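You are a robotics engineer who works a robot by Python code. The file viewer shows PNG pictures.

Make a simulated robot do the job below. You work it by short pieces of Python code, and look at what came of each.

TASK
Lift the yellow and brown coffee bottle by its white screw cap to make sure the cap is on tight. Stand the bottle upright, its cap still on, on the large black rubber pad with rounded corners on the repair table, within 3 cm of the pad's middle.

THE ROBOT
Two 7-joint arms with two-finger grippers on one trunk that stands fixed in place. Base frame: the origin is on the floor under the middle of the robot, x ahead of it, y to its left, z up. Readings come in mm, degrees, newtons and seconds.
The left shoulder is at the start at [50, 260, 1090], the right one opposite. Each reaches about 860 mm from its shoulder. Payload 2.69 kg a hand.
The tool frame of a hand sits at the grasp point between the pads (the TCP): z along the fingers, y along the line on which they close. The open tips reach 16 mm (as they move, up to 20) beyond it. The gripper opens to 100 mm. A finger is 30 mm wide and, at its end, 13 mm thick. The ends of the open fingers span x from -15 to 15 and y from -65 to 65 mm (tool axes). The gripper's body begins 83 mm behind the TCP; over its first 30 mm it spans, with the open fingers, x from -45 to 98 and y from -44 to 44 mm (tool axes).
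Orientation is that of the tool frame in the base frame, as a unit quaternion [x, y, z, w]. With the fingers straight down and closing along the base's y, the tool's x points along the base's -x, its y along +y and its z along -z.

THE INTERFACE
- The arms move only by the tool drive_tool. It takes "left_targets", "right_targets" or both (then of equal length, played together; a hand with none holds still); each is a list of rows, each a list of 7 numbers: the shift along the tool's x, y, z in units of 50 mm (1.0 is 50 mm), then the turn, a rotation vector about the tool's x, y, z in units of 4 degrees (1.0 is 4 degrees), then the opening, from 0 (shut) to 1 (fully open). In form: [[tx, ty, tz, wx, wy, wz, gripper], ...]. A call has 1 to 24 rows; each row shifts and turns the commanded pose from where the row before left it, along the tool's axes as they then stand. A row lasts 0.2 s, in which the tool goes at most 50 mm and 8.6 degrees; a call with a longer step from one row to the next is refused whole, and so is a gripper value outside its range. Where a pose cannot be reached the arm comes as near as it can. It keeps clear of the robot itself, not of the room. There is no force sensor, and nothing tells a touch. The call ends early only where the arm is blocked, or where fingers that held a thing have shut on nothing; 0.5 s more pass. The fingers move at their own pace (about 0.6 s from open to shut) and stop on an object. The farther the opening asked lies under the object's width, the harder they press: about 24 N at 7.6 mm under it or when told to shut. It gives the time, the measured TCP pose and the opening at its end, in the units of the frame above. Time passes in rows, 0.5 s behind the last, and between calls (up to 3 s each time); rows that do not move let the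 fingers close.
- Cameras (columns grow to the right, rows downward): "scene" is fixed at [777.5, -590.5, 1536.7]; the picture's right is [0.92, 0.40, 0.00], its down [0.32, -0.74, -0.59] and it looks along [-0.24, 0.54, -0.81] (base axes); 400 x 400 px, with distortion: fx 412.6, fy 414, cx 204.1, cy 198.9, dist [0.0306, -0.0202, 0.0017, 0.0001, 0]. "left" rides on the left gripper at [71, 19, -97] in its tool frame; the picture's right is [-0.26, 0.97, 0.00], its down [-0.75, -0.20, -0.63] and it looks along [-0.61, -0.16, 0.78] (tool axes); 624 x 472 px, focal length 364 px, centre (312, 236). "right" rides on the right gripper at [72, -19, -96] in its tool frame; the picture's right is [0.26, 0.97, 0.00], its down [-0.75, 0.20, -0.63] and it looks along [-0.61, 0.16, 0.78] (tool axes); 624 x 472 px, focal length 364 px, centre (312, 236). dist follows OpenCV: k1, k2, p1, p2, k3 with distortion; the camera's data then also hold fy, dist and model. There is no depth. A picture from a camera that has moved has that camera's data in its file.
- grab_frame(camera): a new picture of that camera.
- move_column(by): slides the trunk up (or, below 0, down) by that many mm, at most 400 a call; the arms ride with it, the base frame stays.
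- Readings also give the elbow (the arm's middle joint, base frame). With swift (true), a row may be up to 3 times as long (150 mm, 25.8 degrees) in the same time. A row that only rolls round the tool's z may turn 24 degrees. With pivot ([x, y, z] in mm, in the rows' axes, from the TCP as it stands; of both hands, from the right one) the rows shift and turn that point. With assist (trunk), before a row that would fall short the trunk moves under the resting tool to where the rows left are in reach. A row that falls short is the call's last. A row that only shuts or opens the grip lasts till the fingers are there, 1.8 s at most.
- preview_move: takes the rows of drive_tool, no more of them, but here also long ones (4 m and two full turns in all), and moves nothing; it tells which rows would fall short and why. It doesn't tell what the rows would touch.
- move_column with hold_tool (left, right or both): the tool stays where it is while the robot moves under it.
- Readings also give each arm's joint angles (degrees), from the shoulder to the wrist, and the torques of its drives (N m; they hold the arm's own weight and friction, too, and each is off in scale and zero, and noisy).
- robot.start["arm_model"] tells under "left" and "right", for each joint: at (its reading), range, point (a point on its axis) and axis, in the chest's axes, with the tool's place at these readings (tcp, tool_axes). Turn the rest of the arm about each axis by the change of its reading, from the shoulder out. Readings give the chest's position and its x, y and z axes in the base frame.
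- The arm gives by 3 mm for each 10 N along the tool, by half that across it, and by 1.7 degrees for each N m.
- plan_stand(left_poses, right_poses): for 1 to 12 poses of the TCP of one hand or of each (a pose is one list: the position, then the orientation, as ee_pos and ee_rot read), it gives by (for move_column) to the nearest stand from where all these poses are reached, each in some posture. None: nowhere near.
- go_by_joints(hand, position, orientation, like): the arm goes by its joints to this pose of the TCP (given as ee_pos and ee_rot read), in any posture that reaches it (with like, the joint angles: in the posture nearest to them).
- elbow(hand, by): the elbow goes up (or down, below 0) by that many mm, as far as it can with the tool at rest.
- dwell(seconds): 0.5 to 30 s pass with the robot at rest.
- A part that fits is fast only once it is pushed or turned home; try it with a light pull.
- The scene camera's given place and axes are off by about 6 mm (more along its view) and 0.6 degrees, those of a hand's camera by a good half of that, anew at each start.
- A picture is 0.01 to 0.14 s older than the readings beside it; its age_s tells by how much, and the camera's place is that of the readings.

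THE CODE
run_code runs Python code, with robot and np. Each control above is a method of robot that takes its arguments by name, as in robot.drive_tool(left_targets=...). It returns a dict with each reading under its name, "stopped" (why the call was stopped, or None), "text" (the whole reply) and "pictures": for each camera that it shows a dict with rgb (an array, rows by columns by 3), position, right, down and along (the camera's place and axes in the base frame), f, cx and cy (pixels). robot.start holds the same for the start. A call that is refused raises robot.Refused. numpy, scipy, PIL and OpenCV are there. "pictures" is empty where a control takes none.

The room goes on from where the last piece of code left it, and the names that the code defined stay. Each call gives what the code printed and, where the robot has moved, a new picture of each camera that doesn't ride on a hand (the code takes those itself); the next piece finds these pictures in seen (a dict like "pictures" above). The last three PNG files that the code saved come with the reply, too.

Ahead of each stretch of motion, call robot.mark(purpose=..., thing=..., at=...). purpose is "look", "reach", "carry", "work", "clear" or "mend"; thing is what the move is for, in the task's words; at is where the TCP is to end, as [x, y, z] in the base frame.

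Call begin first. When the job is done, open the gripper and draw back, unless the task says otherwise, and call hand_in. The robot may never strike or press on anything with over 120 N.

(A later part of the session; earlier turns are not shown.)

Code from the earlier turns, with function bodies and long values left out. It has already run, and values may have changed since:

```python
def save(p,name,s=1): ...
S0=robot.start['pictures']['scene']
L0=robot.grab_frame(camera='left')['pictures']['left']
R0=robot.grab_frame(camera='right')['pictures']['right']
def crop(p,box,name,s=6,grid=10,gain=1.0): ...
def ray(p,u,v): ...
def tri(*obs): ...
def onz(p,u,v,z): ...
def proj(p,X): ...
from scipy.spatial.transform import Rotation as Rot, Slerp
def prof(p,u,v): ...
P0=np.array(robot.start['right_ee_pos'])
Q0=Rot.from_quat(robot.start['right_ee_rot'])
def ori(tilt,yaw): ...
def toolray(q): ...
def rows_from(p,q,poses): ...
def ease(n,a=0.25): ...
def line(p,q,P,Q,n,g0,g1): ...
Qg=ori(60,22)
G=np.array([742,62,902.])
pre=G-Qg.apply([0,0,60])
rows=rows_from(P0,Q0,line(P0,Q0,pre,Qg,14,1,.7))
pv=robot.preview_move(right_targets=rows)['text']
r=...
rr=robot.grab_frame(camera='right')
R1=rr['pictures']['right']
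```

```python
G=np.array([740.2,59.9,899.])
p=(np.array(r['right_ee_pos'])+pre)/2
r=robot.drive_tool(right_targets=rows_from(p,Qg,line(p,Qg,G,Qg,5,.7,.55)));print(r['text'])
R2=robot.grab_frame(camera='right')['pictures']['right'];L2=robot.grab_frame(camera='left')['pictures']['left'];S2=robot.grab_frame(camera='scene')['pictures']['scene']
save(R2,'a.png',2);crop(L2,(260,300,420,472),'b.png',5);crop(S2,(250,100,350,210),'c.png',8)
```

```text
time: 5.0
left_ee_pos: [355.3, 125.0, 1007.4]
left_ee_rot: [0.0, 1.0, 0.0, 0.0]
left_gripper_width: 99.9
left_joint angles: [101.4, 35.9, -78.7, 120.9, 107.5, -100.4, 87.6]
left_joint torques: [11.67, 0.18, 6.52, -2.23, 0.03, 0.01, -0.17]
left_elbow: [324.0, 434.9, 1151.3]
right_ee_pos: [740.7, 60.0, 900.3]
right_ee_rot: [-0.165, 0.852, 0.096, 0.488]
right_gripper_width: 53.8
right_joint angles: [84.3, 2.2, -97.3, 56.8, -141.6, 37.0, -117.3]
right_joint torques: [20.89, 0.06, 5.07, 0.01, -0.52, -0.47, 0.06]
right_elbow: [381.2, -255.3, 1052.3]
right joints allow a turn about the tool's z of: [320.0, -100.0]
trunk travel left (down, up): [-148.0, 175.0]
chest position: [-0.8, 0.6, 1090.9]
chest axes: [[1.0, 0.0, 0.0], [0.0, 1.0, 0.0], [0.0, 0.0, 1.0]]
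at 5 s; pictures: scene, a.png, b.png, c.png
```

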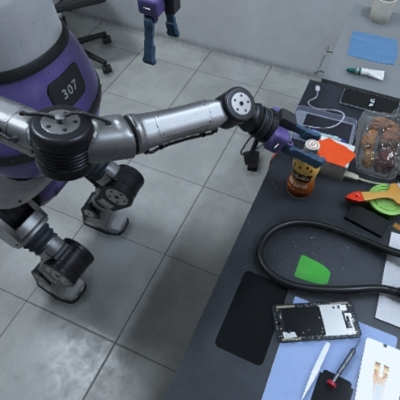

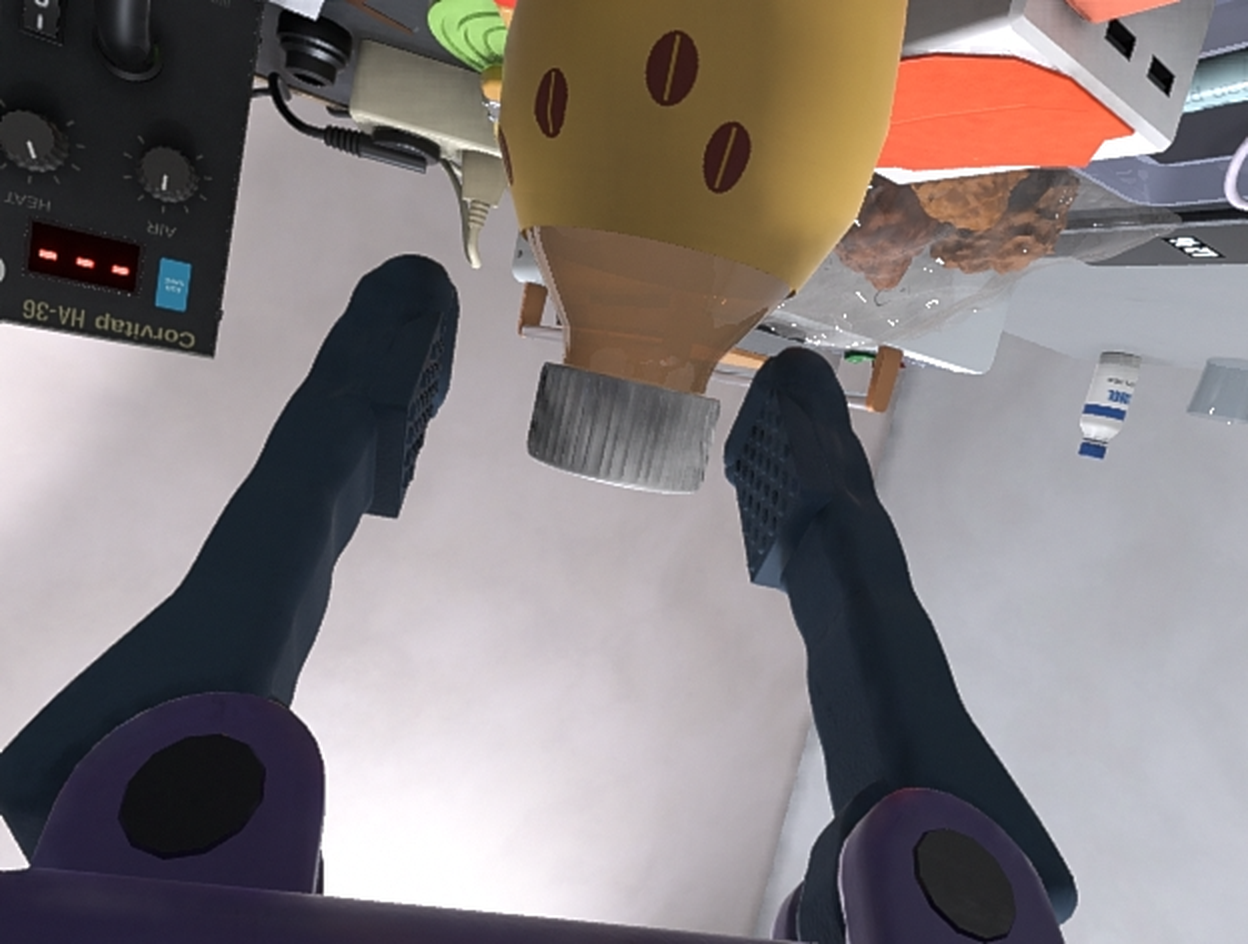

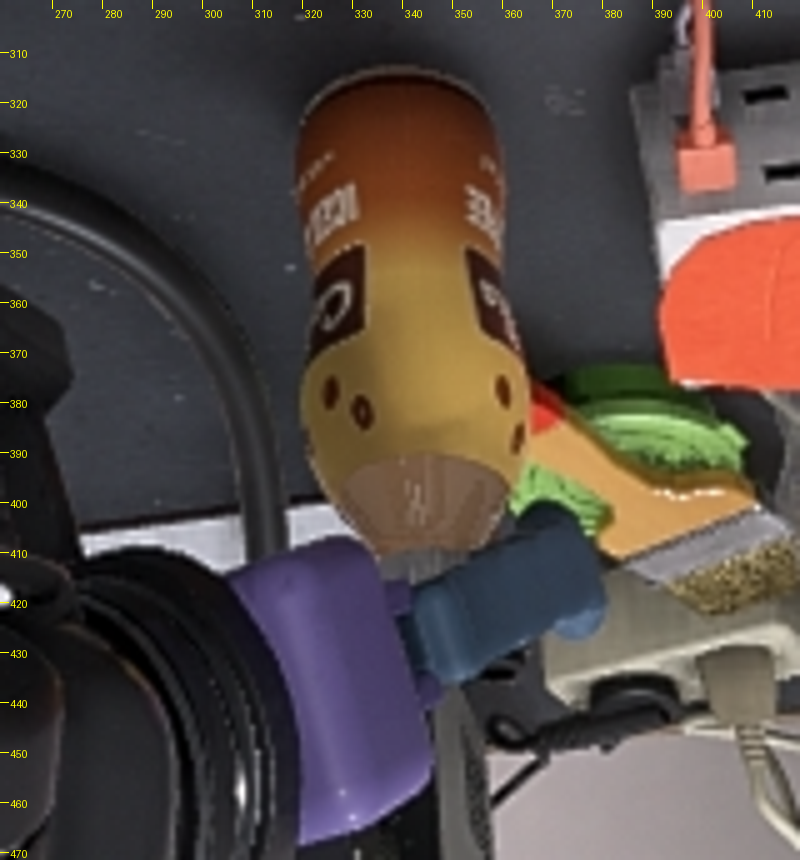

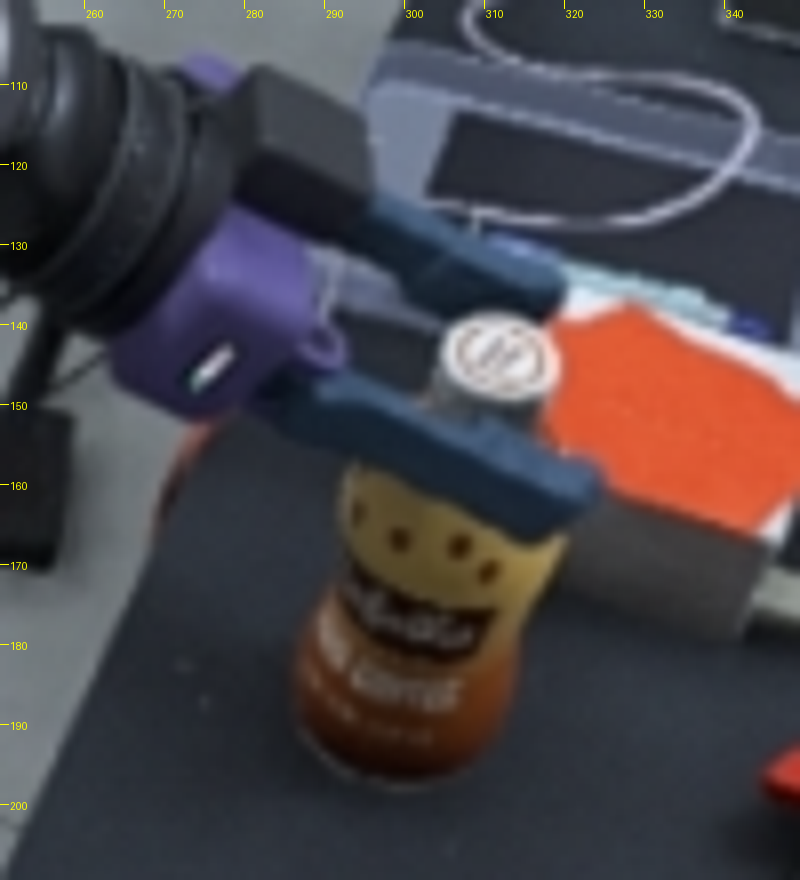

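```python
crop(R2,(180,110,440,300),'a.png',4,gain=1.8)
P2=np.array(r['right_ee_pos']);Q2=Rot.from_quat(r['right_ee_rot'])
print({k:v for k,v in R2.items() if k!='rgb'})
for dia in (30,30.5,31):
  for p,a,b in ((R1,(276.6,141.5),(341,155.5)),(R2,(263.5,224),(352,241))):
    o,d1=ray(p,*a);o,d2=ray(p,*b);ang=np.arccos(d1@d2)/2;d=(d1+d2)/np.linalg.norm(d1+d2);X=o+d*dia/2/np.sin(ang)
    print(dia,X.round(1),Q2.inv().apply(X-[0,0,8]-P2).round(1))
```

```text
{'position': array([636.7,  -2. , 883. ]), 'right': array([-0.4844,  0.847 , -0.2191]), 'down': array([-0.2257,  0.1209,  0.9666]), 'along': array([0.8452, 0.5178, 0.1327]), 'f': 363.9, 'cx': 312.0, 'cy': 236.0, 'age_s': 0.026}
30 [742.2  59.4 900.7] [ 5.9 -1.1  4.8]
30 [740.8  59.9 898.4] [ 8.5 -0.2  5.1]
30.5 [744.7  60.8 900.5] [ 4.7 -0.8  7.4]
30.5 [742.6  60.9 898.6] [7.3 0.1 6.7]
31 [747.2  62.1 900.2] [ 3.5 -0.5 10. ]
31 [744.3  61.9 898.9] [6.1 0.4 8.3]
at 5 s; pictures: a.png
```

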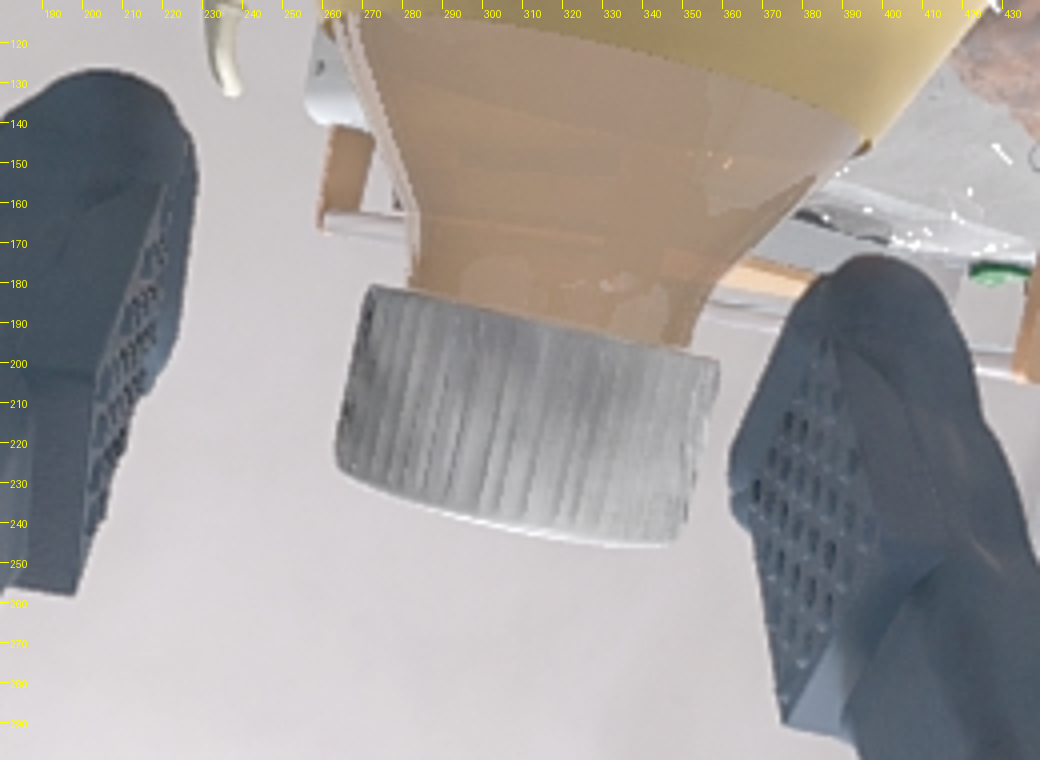

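```python
def mid(p,P,Q,a,b,W):
    o,d1=ray(p,*a);o,d2=ray(p,*b);o=Q.inv().apply(o-P);d1=Q.inv().apply(d1);d2=Q.inv().apply(d2)
    t=np.linalg.lstsq(np.stack([-d1,d2],1),np.array([0,W,0]),rcond=None)[0]
    return (o+(t[0]*d1+t[1]*d2)/2).round(1),(t[1]*d2-t[0]*d1).round(1)
for a,b in [((149.5,142.5),(444.5,208.5)),((146.5,193.5),(446.5,255)),((148.3,252.3),(416.5,301))]: print(mid(R0,P0,Q0,a,b,102))
for a,b in [((219,155),(386,193)),((202,202),(399,244)),((196.5,258),(375,290))]: print(mid(R2,P2,Q2,a,b,57))
print(mid(R0,P0,Q0,(129,113.5),(457,191.5),115),mid(R2,P2,Q2,(204,126.5),(398,172.5),69))
print(mid(R2,P2,Q2,(229,152),(378,181),54))
```

```text
(array([11.6, -4. , 11.8]), array([  0.8, 102. ,   0.4]))
(array([ 0.5, -1. , -0.2]), array([  0.5, 102. ,   0.3]))
(array([-24.5,  -0.9,  -0.3]), array([  0.3, 102. ,   0.3]))
(array([16.7, -4.9, 12. ]), array([ 0.3, 57. ,  0.2]))
(array([ 15.2,  -4.4, -13. ]), array([-0.1, 57. , -0.1]))
(array([ -4.7,  -4.3, -13.7]), array([ 0.3, 57. ,  0.3]))
(array([16.3, -5.9, 18.2]), array([  0.5, 115. ,   0.3])) (array([20.4, -6.1, 21.9]), array([ 0.5, 69. ,  0.2]))
(array([14.8, -4.4, 21. ]), array([ 1.9, 53.9,  1. ]))
at 5 s; pictures: none, as the robot has not moved
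```

```python
r=robot.drive_tool(right_targets=[[0,2.5/50,1.2/50,0,0,0,.49],[0,1.7/50,.8/50,0,0,0,.42],[0,0,0,0,0,0,.34],[0,0,0,0,0,0,0]]);print(r['text'])
G=G+Qg.apply([0,4.2,2]);rg=r
R3=robot.grab_frame(camera='right')['pictures']['right'];L3=robot.grab_frame(camera='left')['pictures']['left'];S3=robot.grab_frame(camera='scene')['pictures']['scene']
save(R3,'a.png',2);crop(L3,(260,300,420,472),'b.png',5);crop(S3,(250,100,350,210),'c.png',8)
```

```text
time: 6.3
left_ee_pos: [355.3, 125.0, 1007.4]
left_ee_rot: [0.0, 1.0, 0.0, 0.0]
left_gripper_width: 99.9
left_joint angles: [101.4, 35.9, -78.7, 120.9, 107.5, -100.4, 87.6]
left_joint torques: [11.95, -0.39, 6.47, -2.19, 0.0, 0.0, -0.16]
left_elbow: [324.0, 434.9, 1151.3]
right_ee_pos: [740.4, 64.5, 897.7]
right_ee_rot: [-0.165, 0.852, 0.096, 0.488]
right_gripper_width: 24.6
right_joint angles: [84.2, 1.4, -97.3, 55.9, -141.7, 37.0, -117.2]
right_joint torques: [20.82, -0.59, 4.82, -0.17, -0.47, -0.55, 0.02]
right_elbow: [379.3, -248.2, 1053.4]
right joints allow a turn about the tool's z of: [320.0, -100.0]
trunk travel left (down, up): [-148.0, 175.0]
chest position: [-0.8, 0.6, 1090.9]
chest axes: [[1.0, 0.0, 0.0], [0.0, 1.0, 0.0], [0.0, 0.0, 1.0]]
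at 6 s; pictures: scene, a.png, b.png, c.png
```

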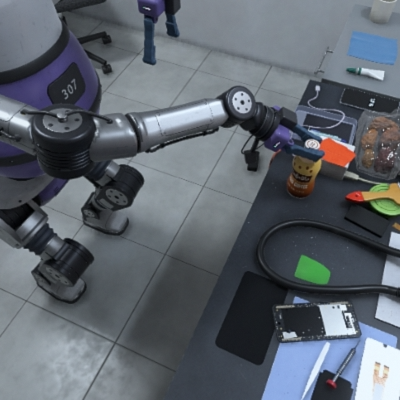

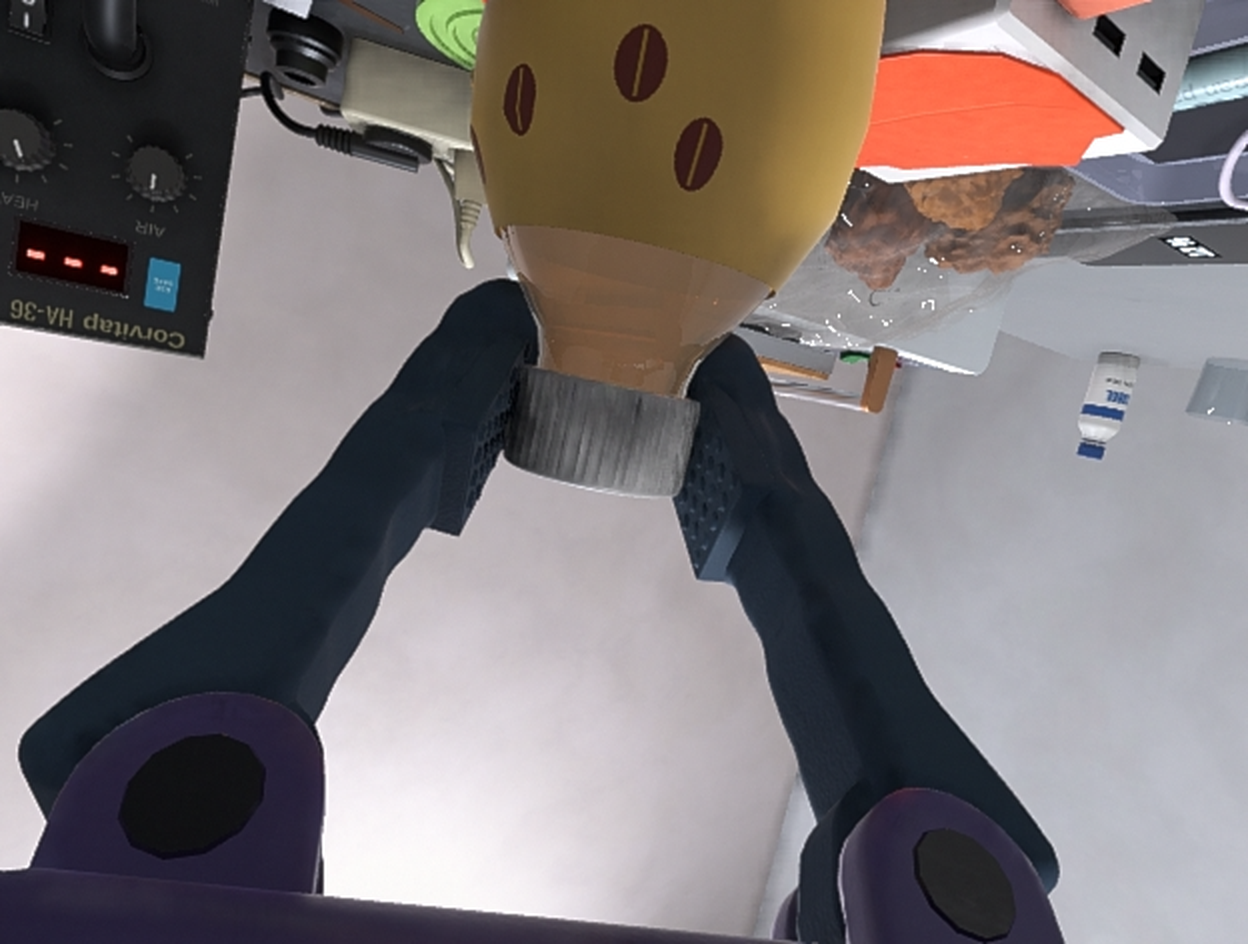

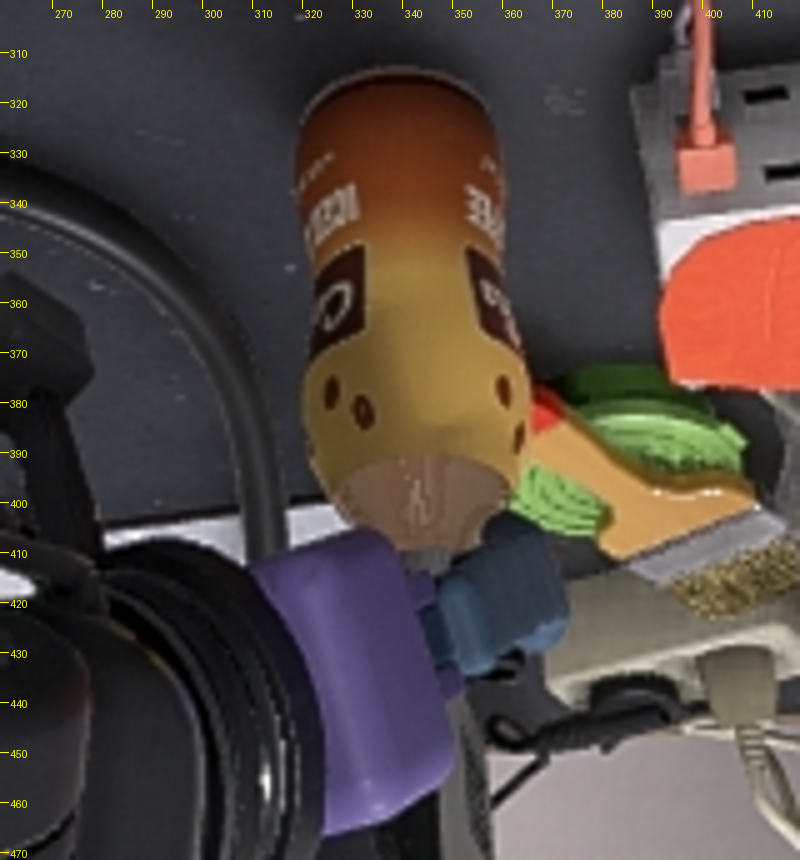

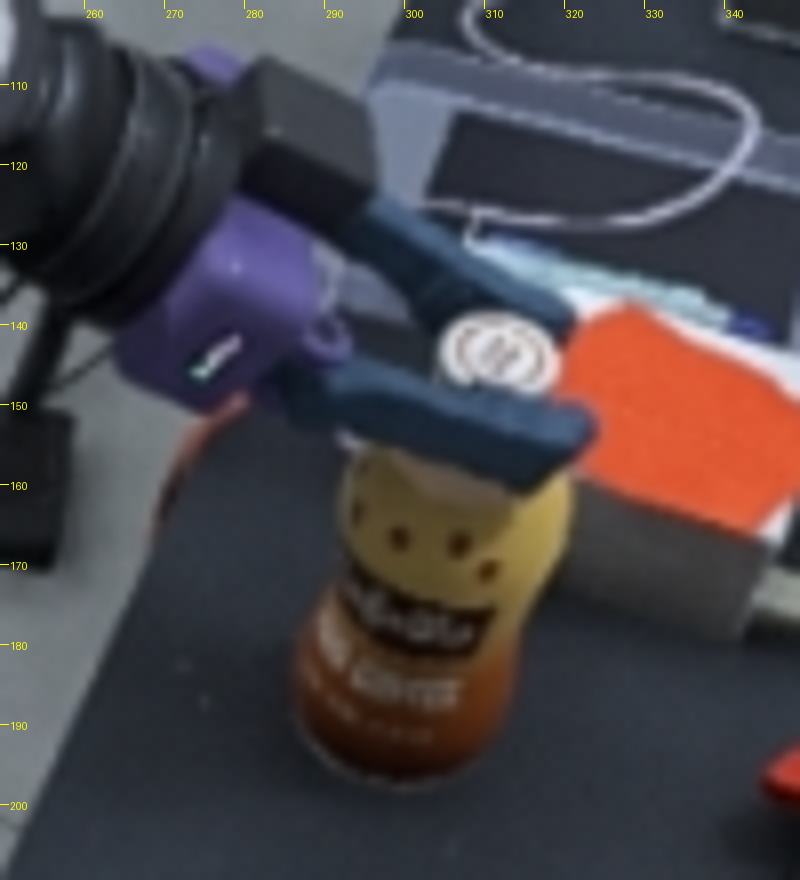

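```python
U=G+[0,0,90]
robot.mark(purpose='carry',thing='the coffee bottle, lifted by its white screw cap',at=U.tolist())
r=robot.drive_tool(right_targets=rows_from(G,Qg,[(G+[0,0,z],Qg,0) for z in (3,10,22,38,56,72,84,90)]));print(r['text'])
R4=robot.grab_frame(camera='right')['pictures']['right'];L4=robot.grab_frame(camera='left')['pictures']['left'];S4=robot.grab_frame(camera='scene')['pictures']['scene']
save(R4,'a.png',2);crop(L4,(260,300,420,472),'b.png',5);crop(S4,(250,70,360,210),'c.png',7)
```

```text
time: 8.4
left_ee_pos: [355.4, 125.0, 1007.3]
left_ee_rot: [0.0, 1.0, 0.0, 0.0]
left_gripper_width: 99.9
left_joint angles: [101.4, 35.9, -78.7, 120.9, 107.5, -100.4, 87.5]
left_joint torques: [12.02, -0.3, 6.58, -2.2, 0.0, 0.03, -0.17]
left_elbow: [324.0, 434.9, 1151.3]
right_ee_pos: [739.8, 65.4, 988.0]
right_ee_rot: [-0.165, 0.852, 0.096, 0.488]
right_gripper_width: 24.6
right_joint angles: [92.7, 2.6, -94.6, 58.9, -130.8, 42.5, -124.2]
right_joint torques: [22.38, 0.87, 5.75, -0.99, -0.63, -0.67, 0.02]
right_elbow: [381.3, -254.3, 1102.3]
right joints allow a turn about the tool's z of: [330.0, -70.0]
trunk travel left (down, up): [-148.0, 175.0]
chest position: [-0.6, 0.6, 1090.9]
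chest axes: [[1.0, 0.0, -0.0002], [0.0, 1.0, 0.0], [0.0002, 0.0, 1.0]]
at 8 s; pictures: scene, a.png, b.png, c.png
```

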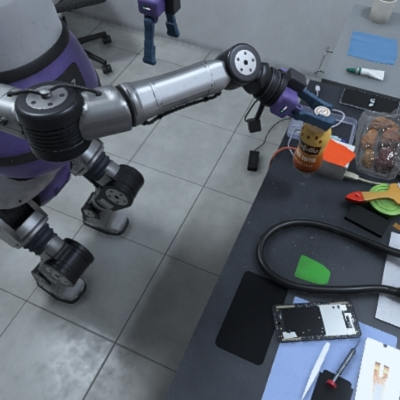

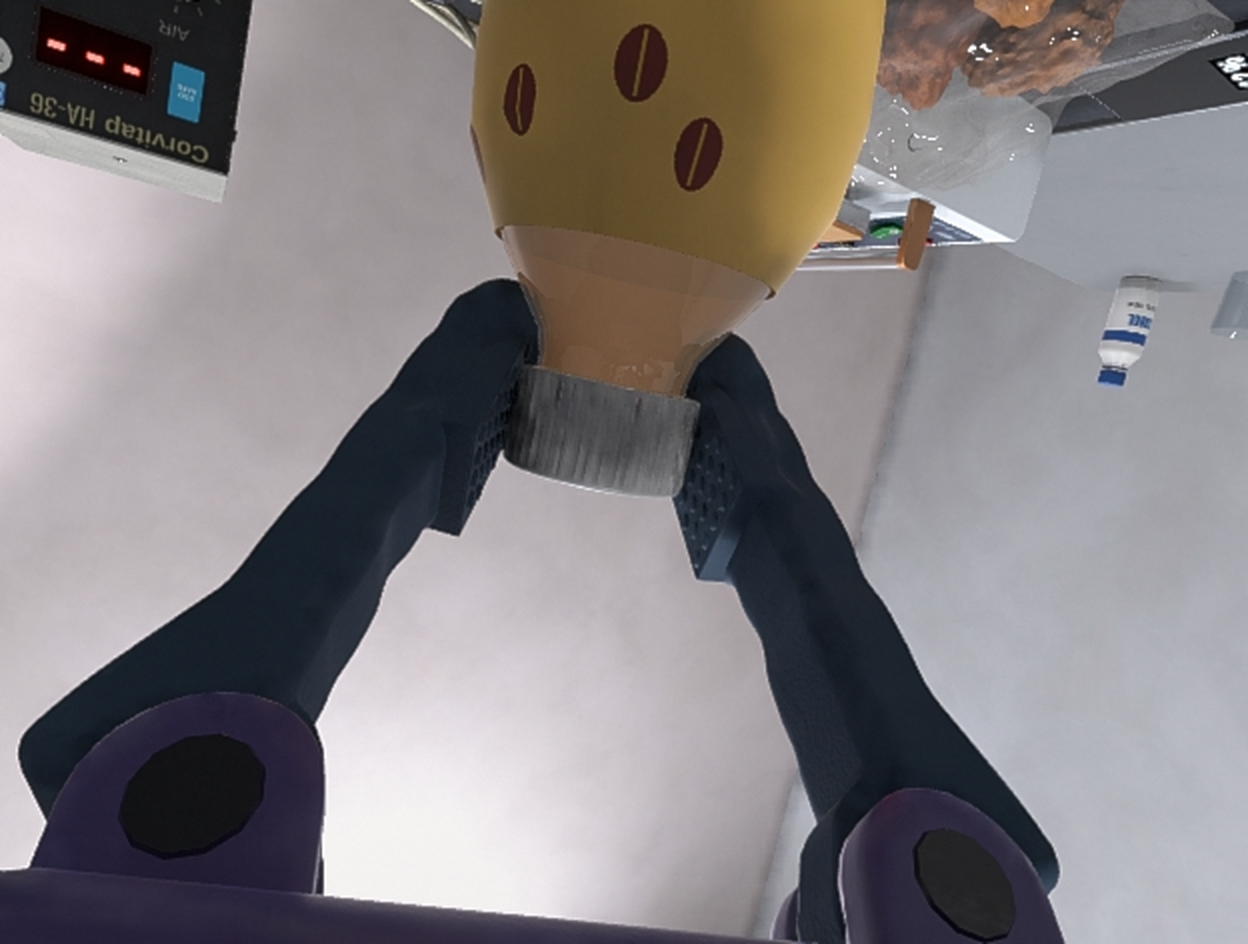

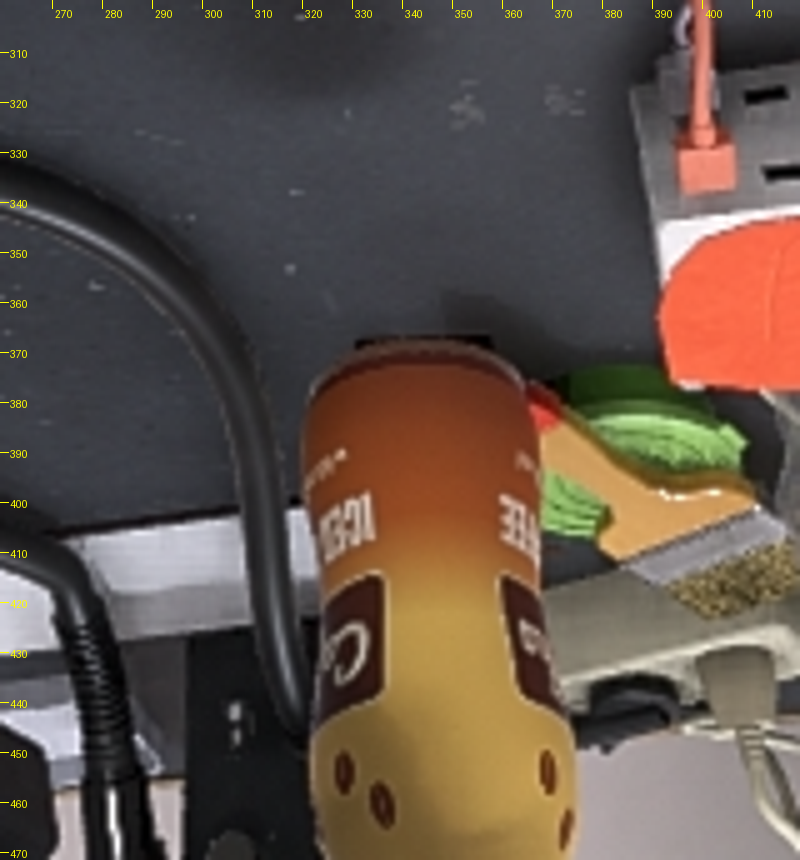

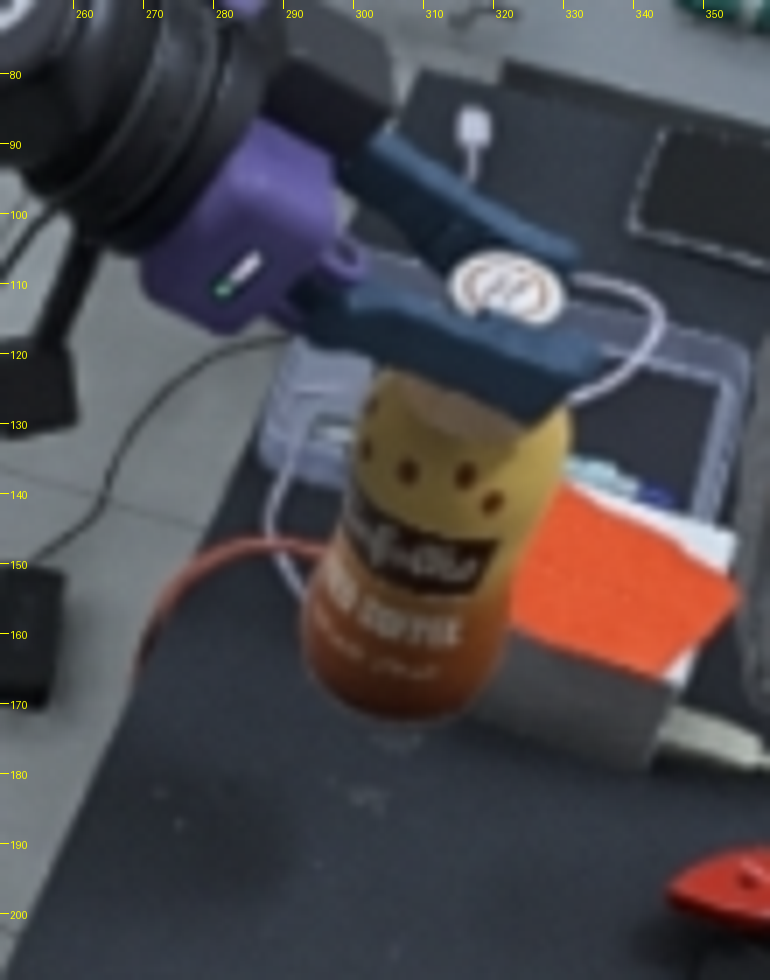

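```python
a=onz(S0,271.5,306,750);b=onz(S0,276.5,339,750);c=np.array([742,-278,750.]);print('phone edge distance',np.linalg.norm(np.cross(b-a,c-a))/np.linalg.norm(b-a))
T=np.array([739.5,-276,G[2]+1.0]);Qp=ori(60,6)
n=20
sxy=np.r_[ease(13,.35),np.ones(n-13)]
dz=np.r_[np.full(9,89.),86,78,66,52,38,26,16,9,4.5,1.8,0]
poses=[(np.r_[U[:2]+(T-U)[:2]*s,T[2]+z],ori(60,22-16*s),0) for s,z in zip(sxy,dz)]
print(np.array([p[0] for p in poses]).round())
back=T-Qp.apply([0,0,140])
pv=robot.preview_move(right_targets=rows_from(U,Qg,poses+[(back,Qp,0)]))['text'];print(pv)
if 'every row' in pv:
    robot.mark(purpose='carry',thing='the coffee bottle, to the middle of the black rubber pad',at=T.tolist())
    r=robot.drive_tool(right_targets=rows_from(U,Qg,poses));print(r['text'])
    R5=robot.grab_frame(camera='right')['pictures']['right'];L5=robot.grab_frame(camera='left')['pictures']['left'];S5=robot.grab_frame(camera='scene')['pictures']['scene']
    save(R5,'a.png',2);crop(S5,(190,240,340,380),'c.png',7,gain=1.5)
```

```text
phone edge distance 41.421505883723384
[[ 740.   57.  988.]
 [ 740.   41.  988.]
 [ 740.   17.  988.]
 [ 740.  -14.  988.]
 [ 740.  -51.  988.]
 [ 740.  -88.  988.]
 [ 740. -124.  988.]
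 [ 740. -161.  988.]
 [ 740. -197.  988.]
 [ 740. -229.  985.]
 [ 740. -253.  977.]
 [ 740. -268.  965.]
 [ 740. -276.  951.]
 [ 740. -276.  937.]
 [ 740. -276.  925.]
 [ 740. -276.  915.]
 [ 740. -276.  908.]
 [ 740. -276.  904.]
 [ 740. -276.  901.]
 [ 740. -276.  899.]]
every row is in reach
time: 12.7
left_ee_pos: [355.4, 125.0, 1007.3]
left_ee_rot: [0.0, 1.0, 0.0, 0.0]
left_gripper_width: 99.9
left_joint angles: [101.4, 35.9, -78.7, 120.9, 107.5, -100.4, 87.6]
left_joint torques: [11.84, -0.34, 6.52, -2.22, 0.0, 0.0, -0.18]
left_elbow: [324.0, 434.9, 1151.3]
right_ee_pos: [738.6, -276.5, 899.3]
right_ee_rot: [-0.047, 0.865, 0.026, 0.499]
right_gripper_width: 24.6
right_joint angles: [84.0, 43.4, -95.9, 80.9, -144.7, 35.5, -116.7]
right_joint torques: [19.0, 0.29, 6.06, -0.3, -0.35, -0.58, -0.02]
right_elbow: [302.3, -471.8, 1058.4]
right joints allow a turn about the tool's z of: [350.0, -110.0]
trunk travel left (down, up): [-148.0, 175.0]
chest position: [-0.7, 0.6, 1090.9]
chest axes: [[1.0, 0.0, -0.0001], [0.0, 1.0, 0.0], [0.0001, 0.0, 1.0]]
at 13 s; pictures: scene, a.png, c.png
```

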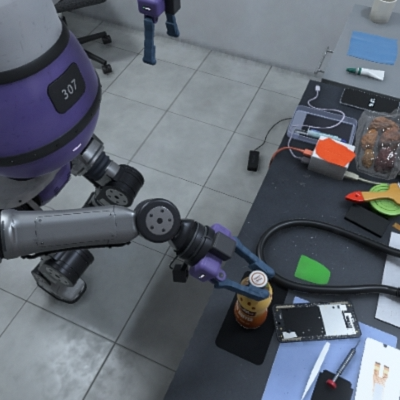

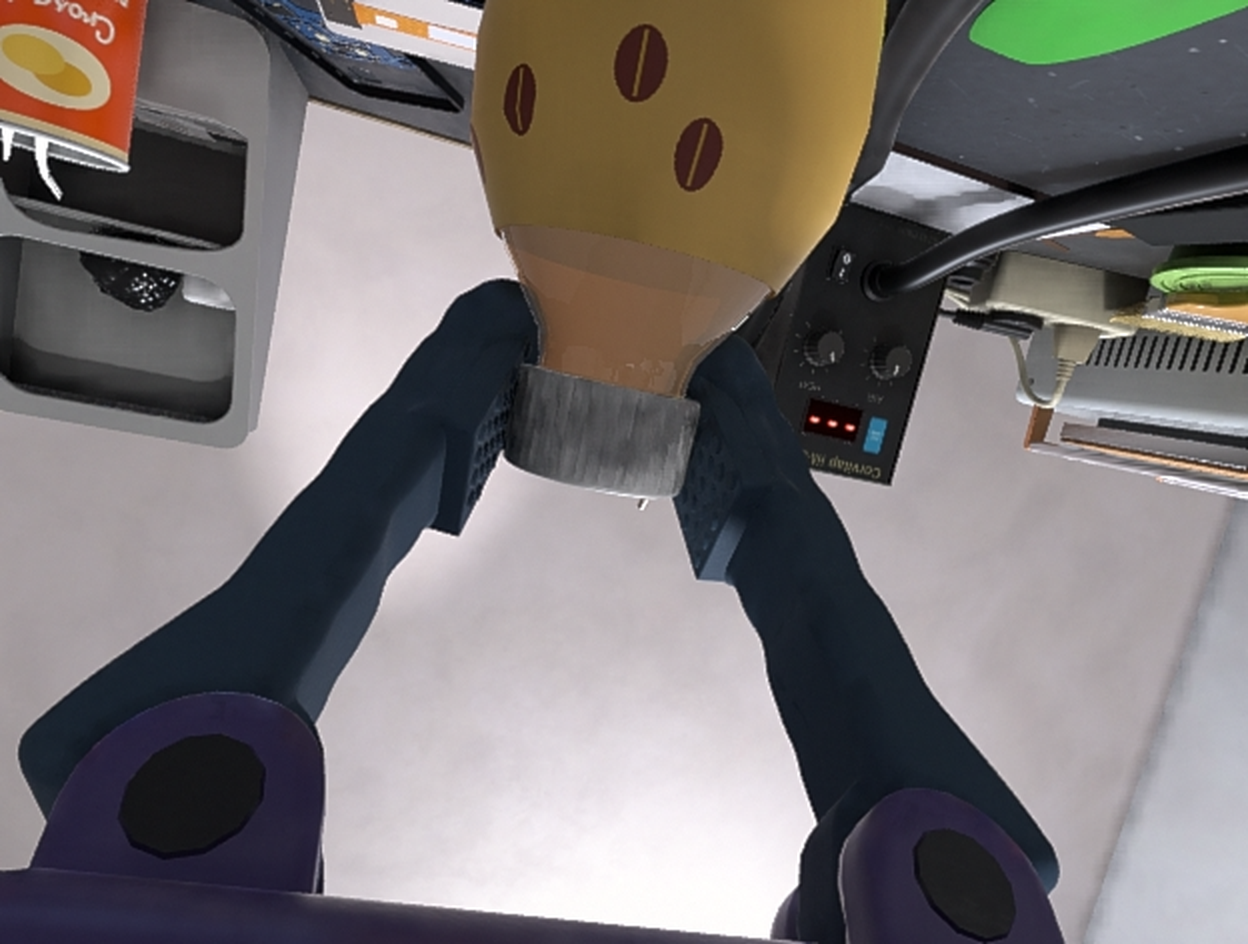

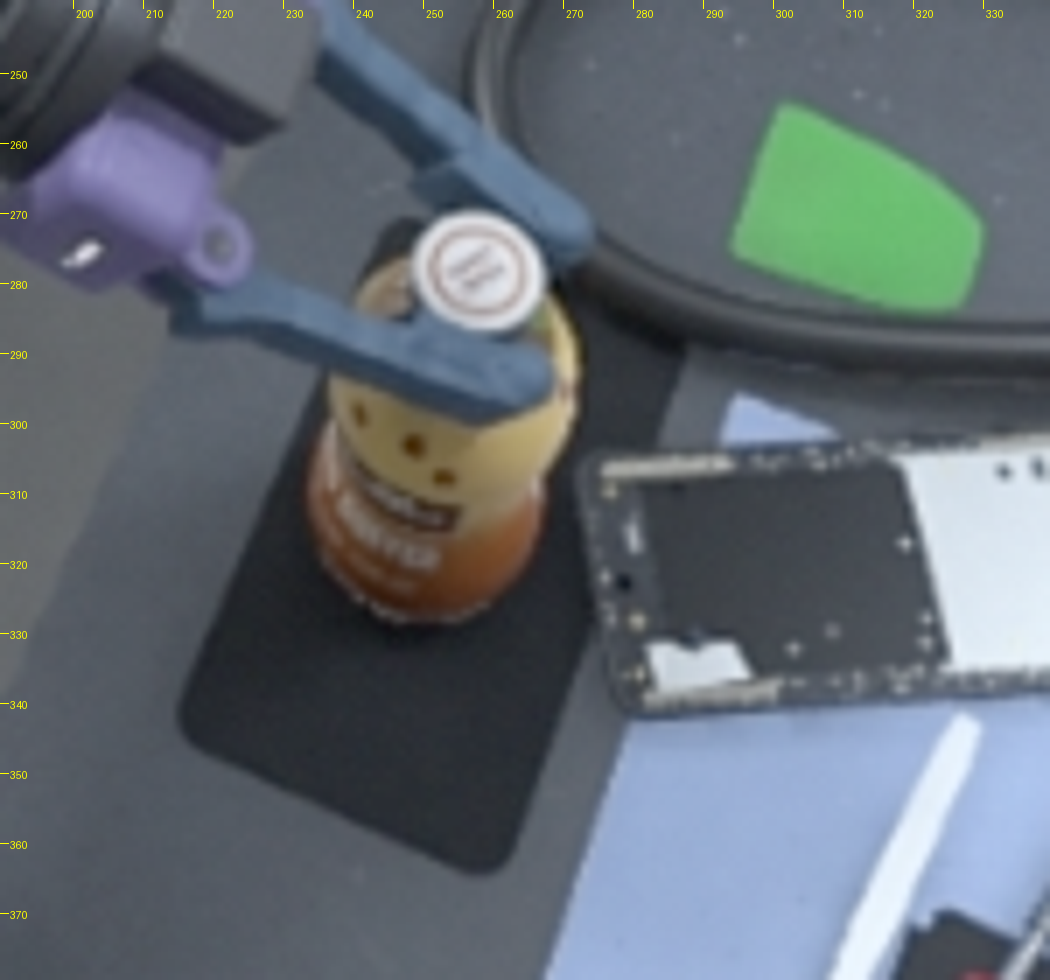

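```python
print(onz(S5,258,278.3,903.5))
T2=T-[0,0,1.3];back=T2-Qp.apply([0,0,140])
robot.drive_tool(right_targets=rows_from(T,Qp,[(T2,Qp,0)]))
robot.mark(purpose='clear',thing='the coffee bottle standing on the black rubber pad',at=back.tolist())
r=robot.drive_tool(right_targets=rows_from(T2,Qp,[(T2,Qp,.6)]+line(T2,Qp,back,Qp,7,.7,1)));print(r['text'])
R6=robot.grab_frame(camera='right')['pictures']['right'];L6=robot.grab_frame(camera='left')['pictures']['left'];S6=robot.grab_frame(camera='scene')['pictures']['scene']
save(R6,'a.png',2);save(S6,'b.png',3);crop(S6,(190,240,340,380),'c.png',7,gain=1.5)
```

```text
[ 738.50149222 -277.70649671  903.5       ]
time: 15.7
left_ee_pos: [355.3, 125.0, 1007.3]
left_ee_rot: [0.0, 1.0, 0.0, 0.0]
left_gripper_width: 99.9
left_joint angles: [101.4, 35.9, -78.7, 120.9, 107.4, -100.3, 87.6]
left_joint torques: [12.3, -0.23, 6.51, -2.15, 0.0, -0.03, -0.15]
left_elbow: [324.0, 434.9, 1151.3]
right_ee_pos: [617.0, -287.5, 967.9]
right_ee_rot: [-0.045, 0.865, 0.027, 0.498]
right_gripper_width: 97.8
right_joint angles: [90.9, 61.8, -94.6, 112.5, -143.8, 49.8, -113.1]
right_joint torques: [13.8, 0.13, 6.14, -0.3, -0.52, -0.47, -0.01]
right_elbow: [224.6, -540.0, 1087.8]
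right joints allow a turn about the tool's z of: [350.0, -90.0]
trunk travel left (down, up): [-148.0, 175.0]
chest position: [-0.8, 0.7, 1091.5]
chest axes: [[1.0, 0.0, 0.0], [0.0, 1.0, -0.0001], [0.0, 0.0001, 1.0]]
at 16 s; pictures: scene, a.png, b.png, c.png
```

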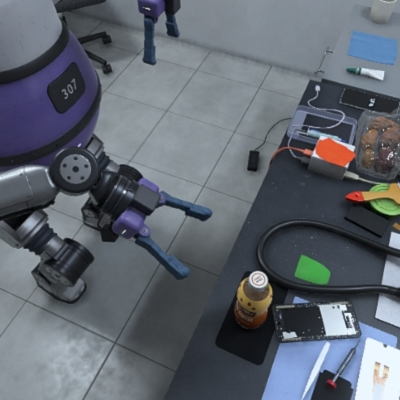

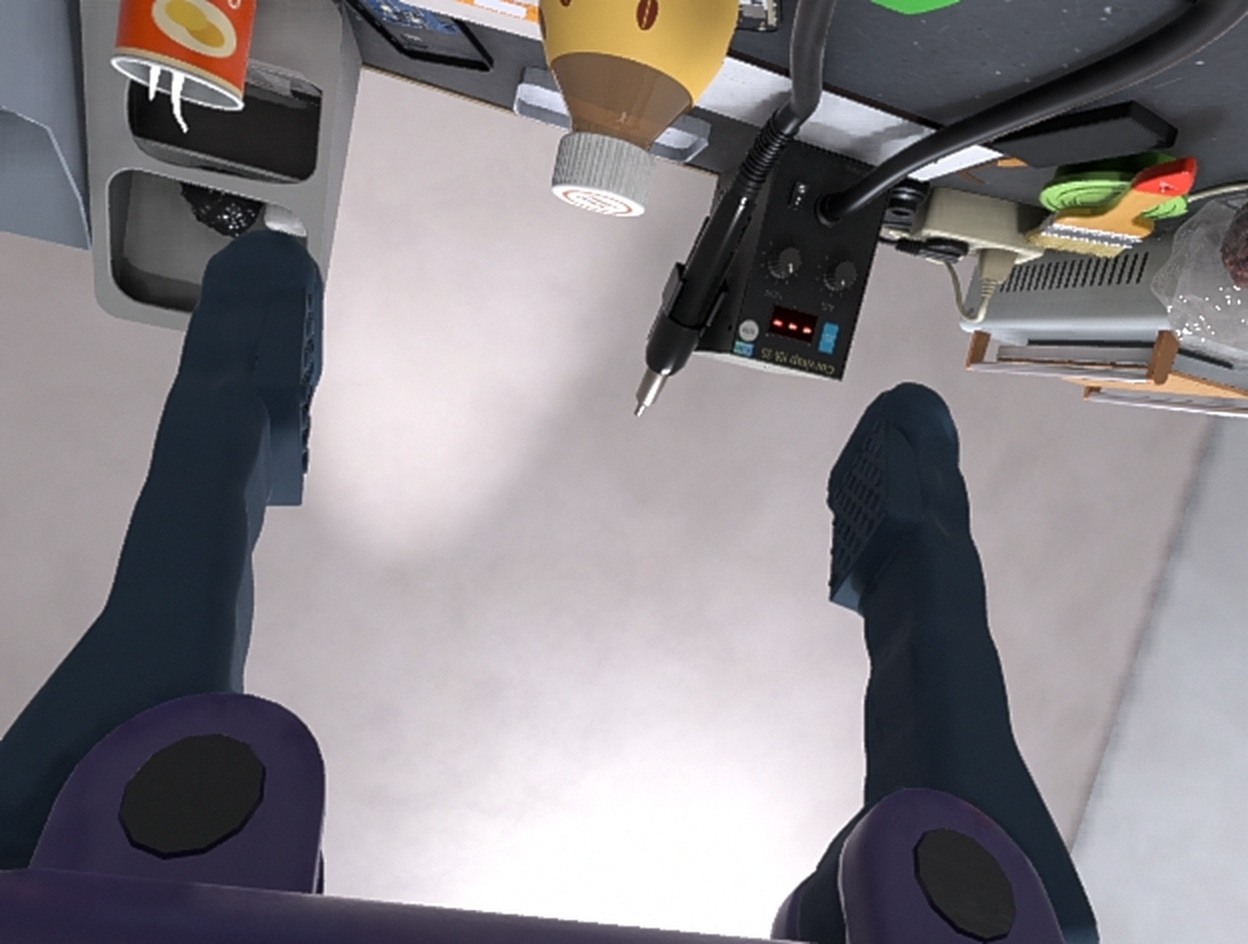

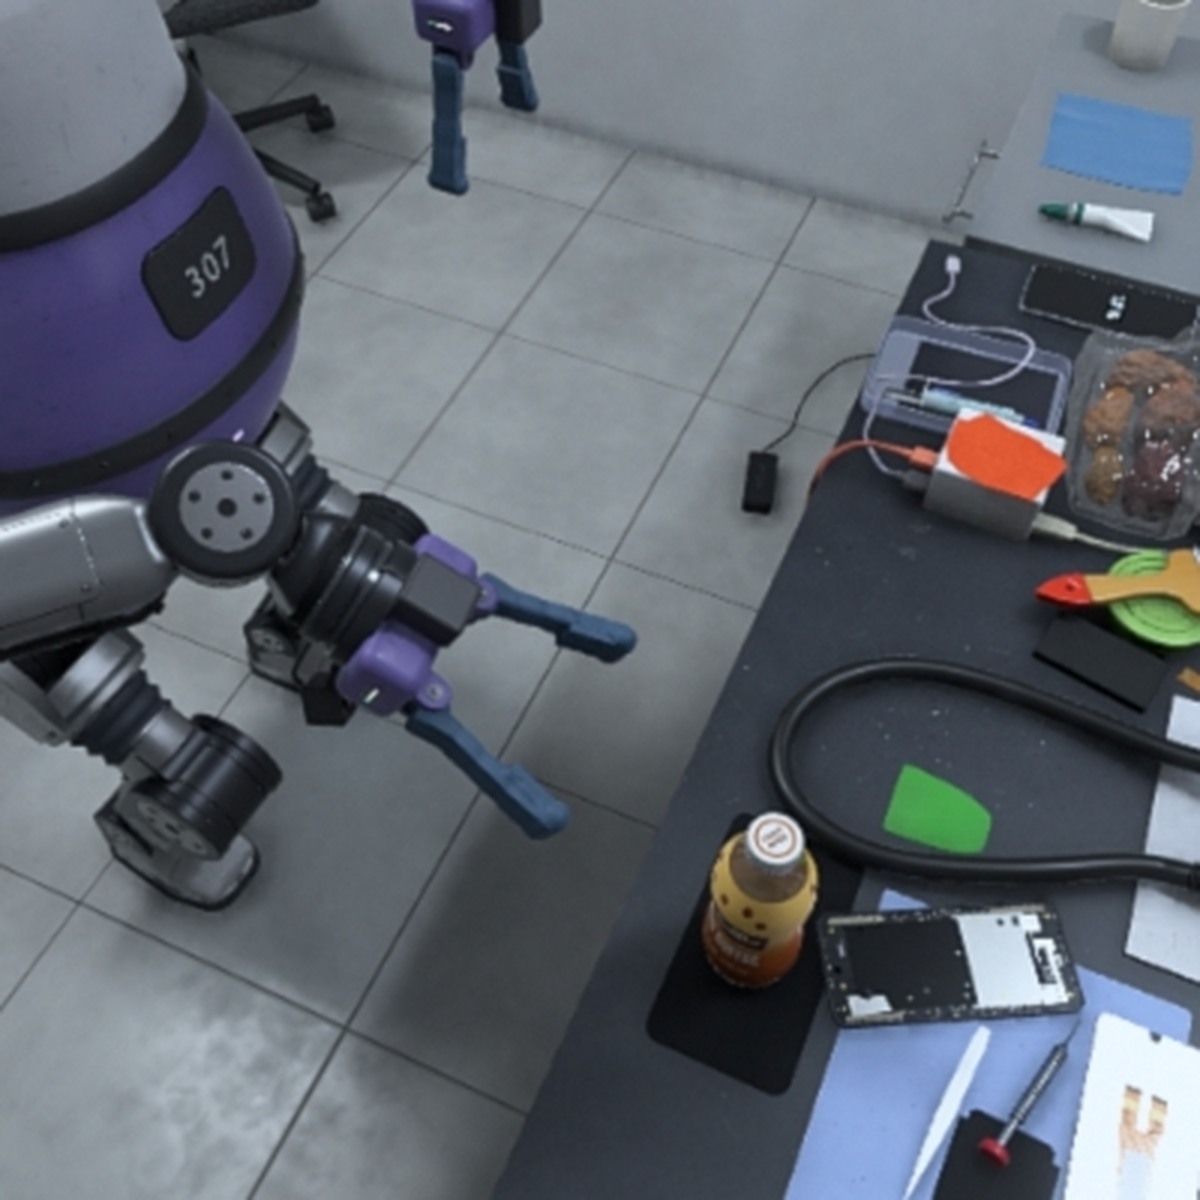

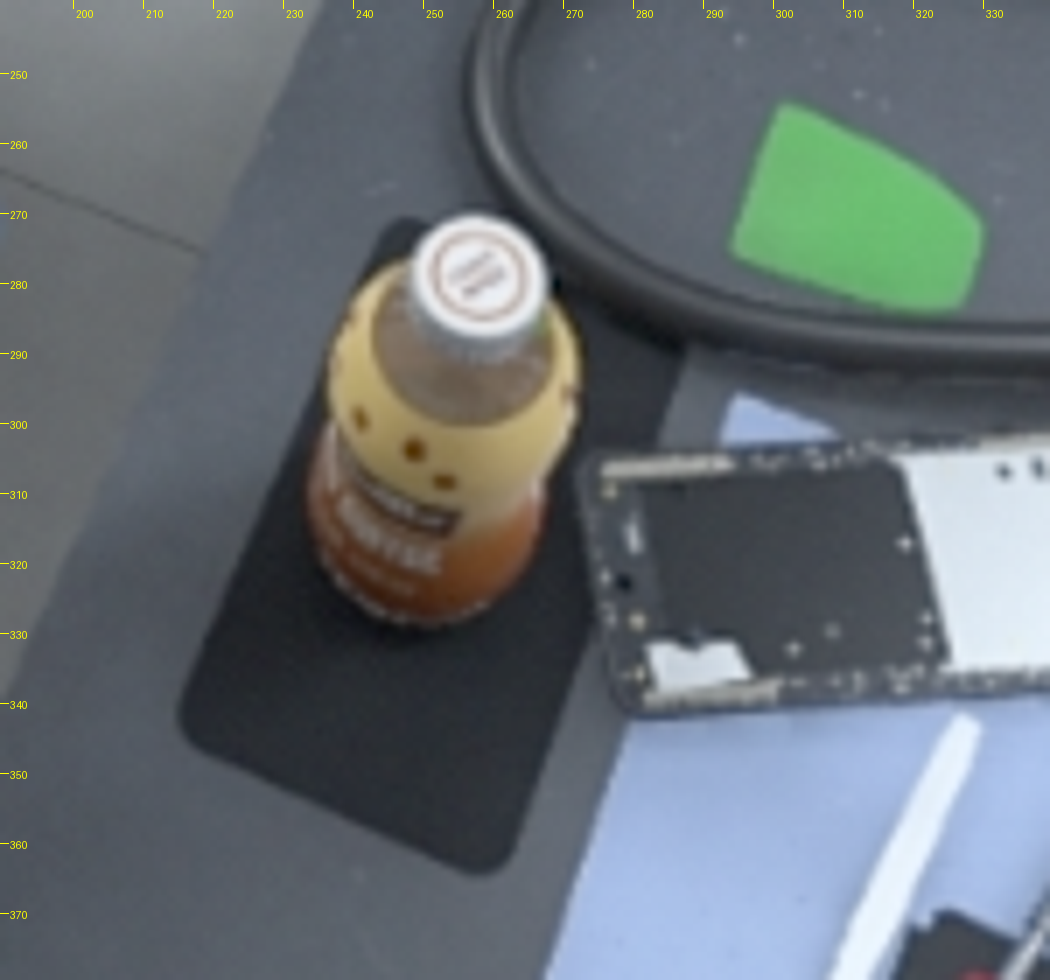

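```python
X,res=tri((S6,258,278.8),(R6,299,99.5));print(X,res,'off the middle',np.linalg.norm(X[:2]-[743.3,-277.8]).round(1))
```

```text
[ 738.9 -280.5  902.7] [2.1, 2.1] off the middle 5.2
at 16 s; pictures: none, as the robot has not moved
```

Request:
hand_in()

```text
Handed in.
```

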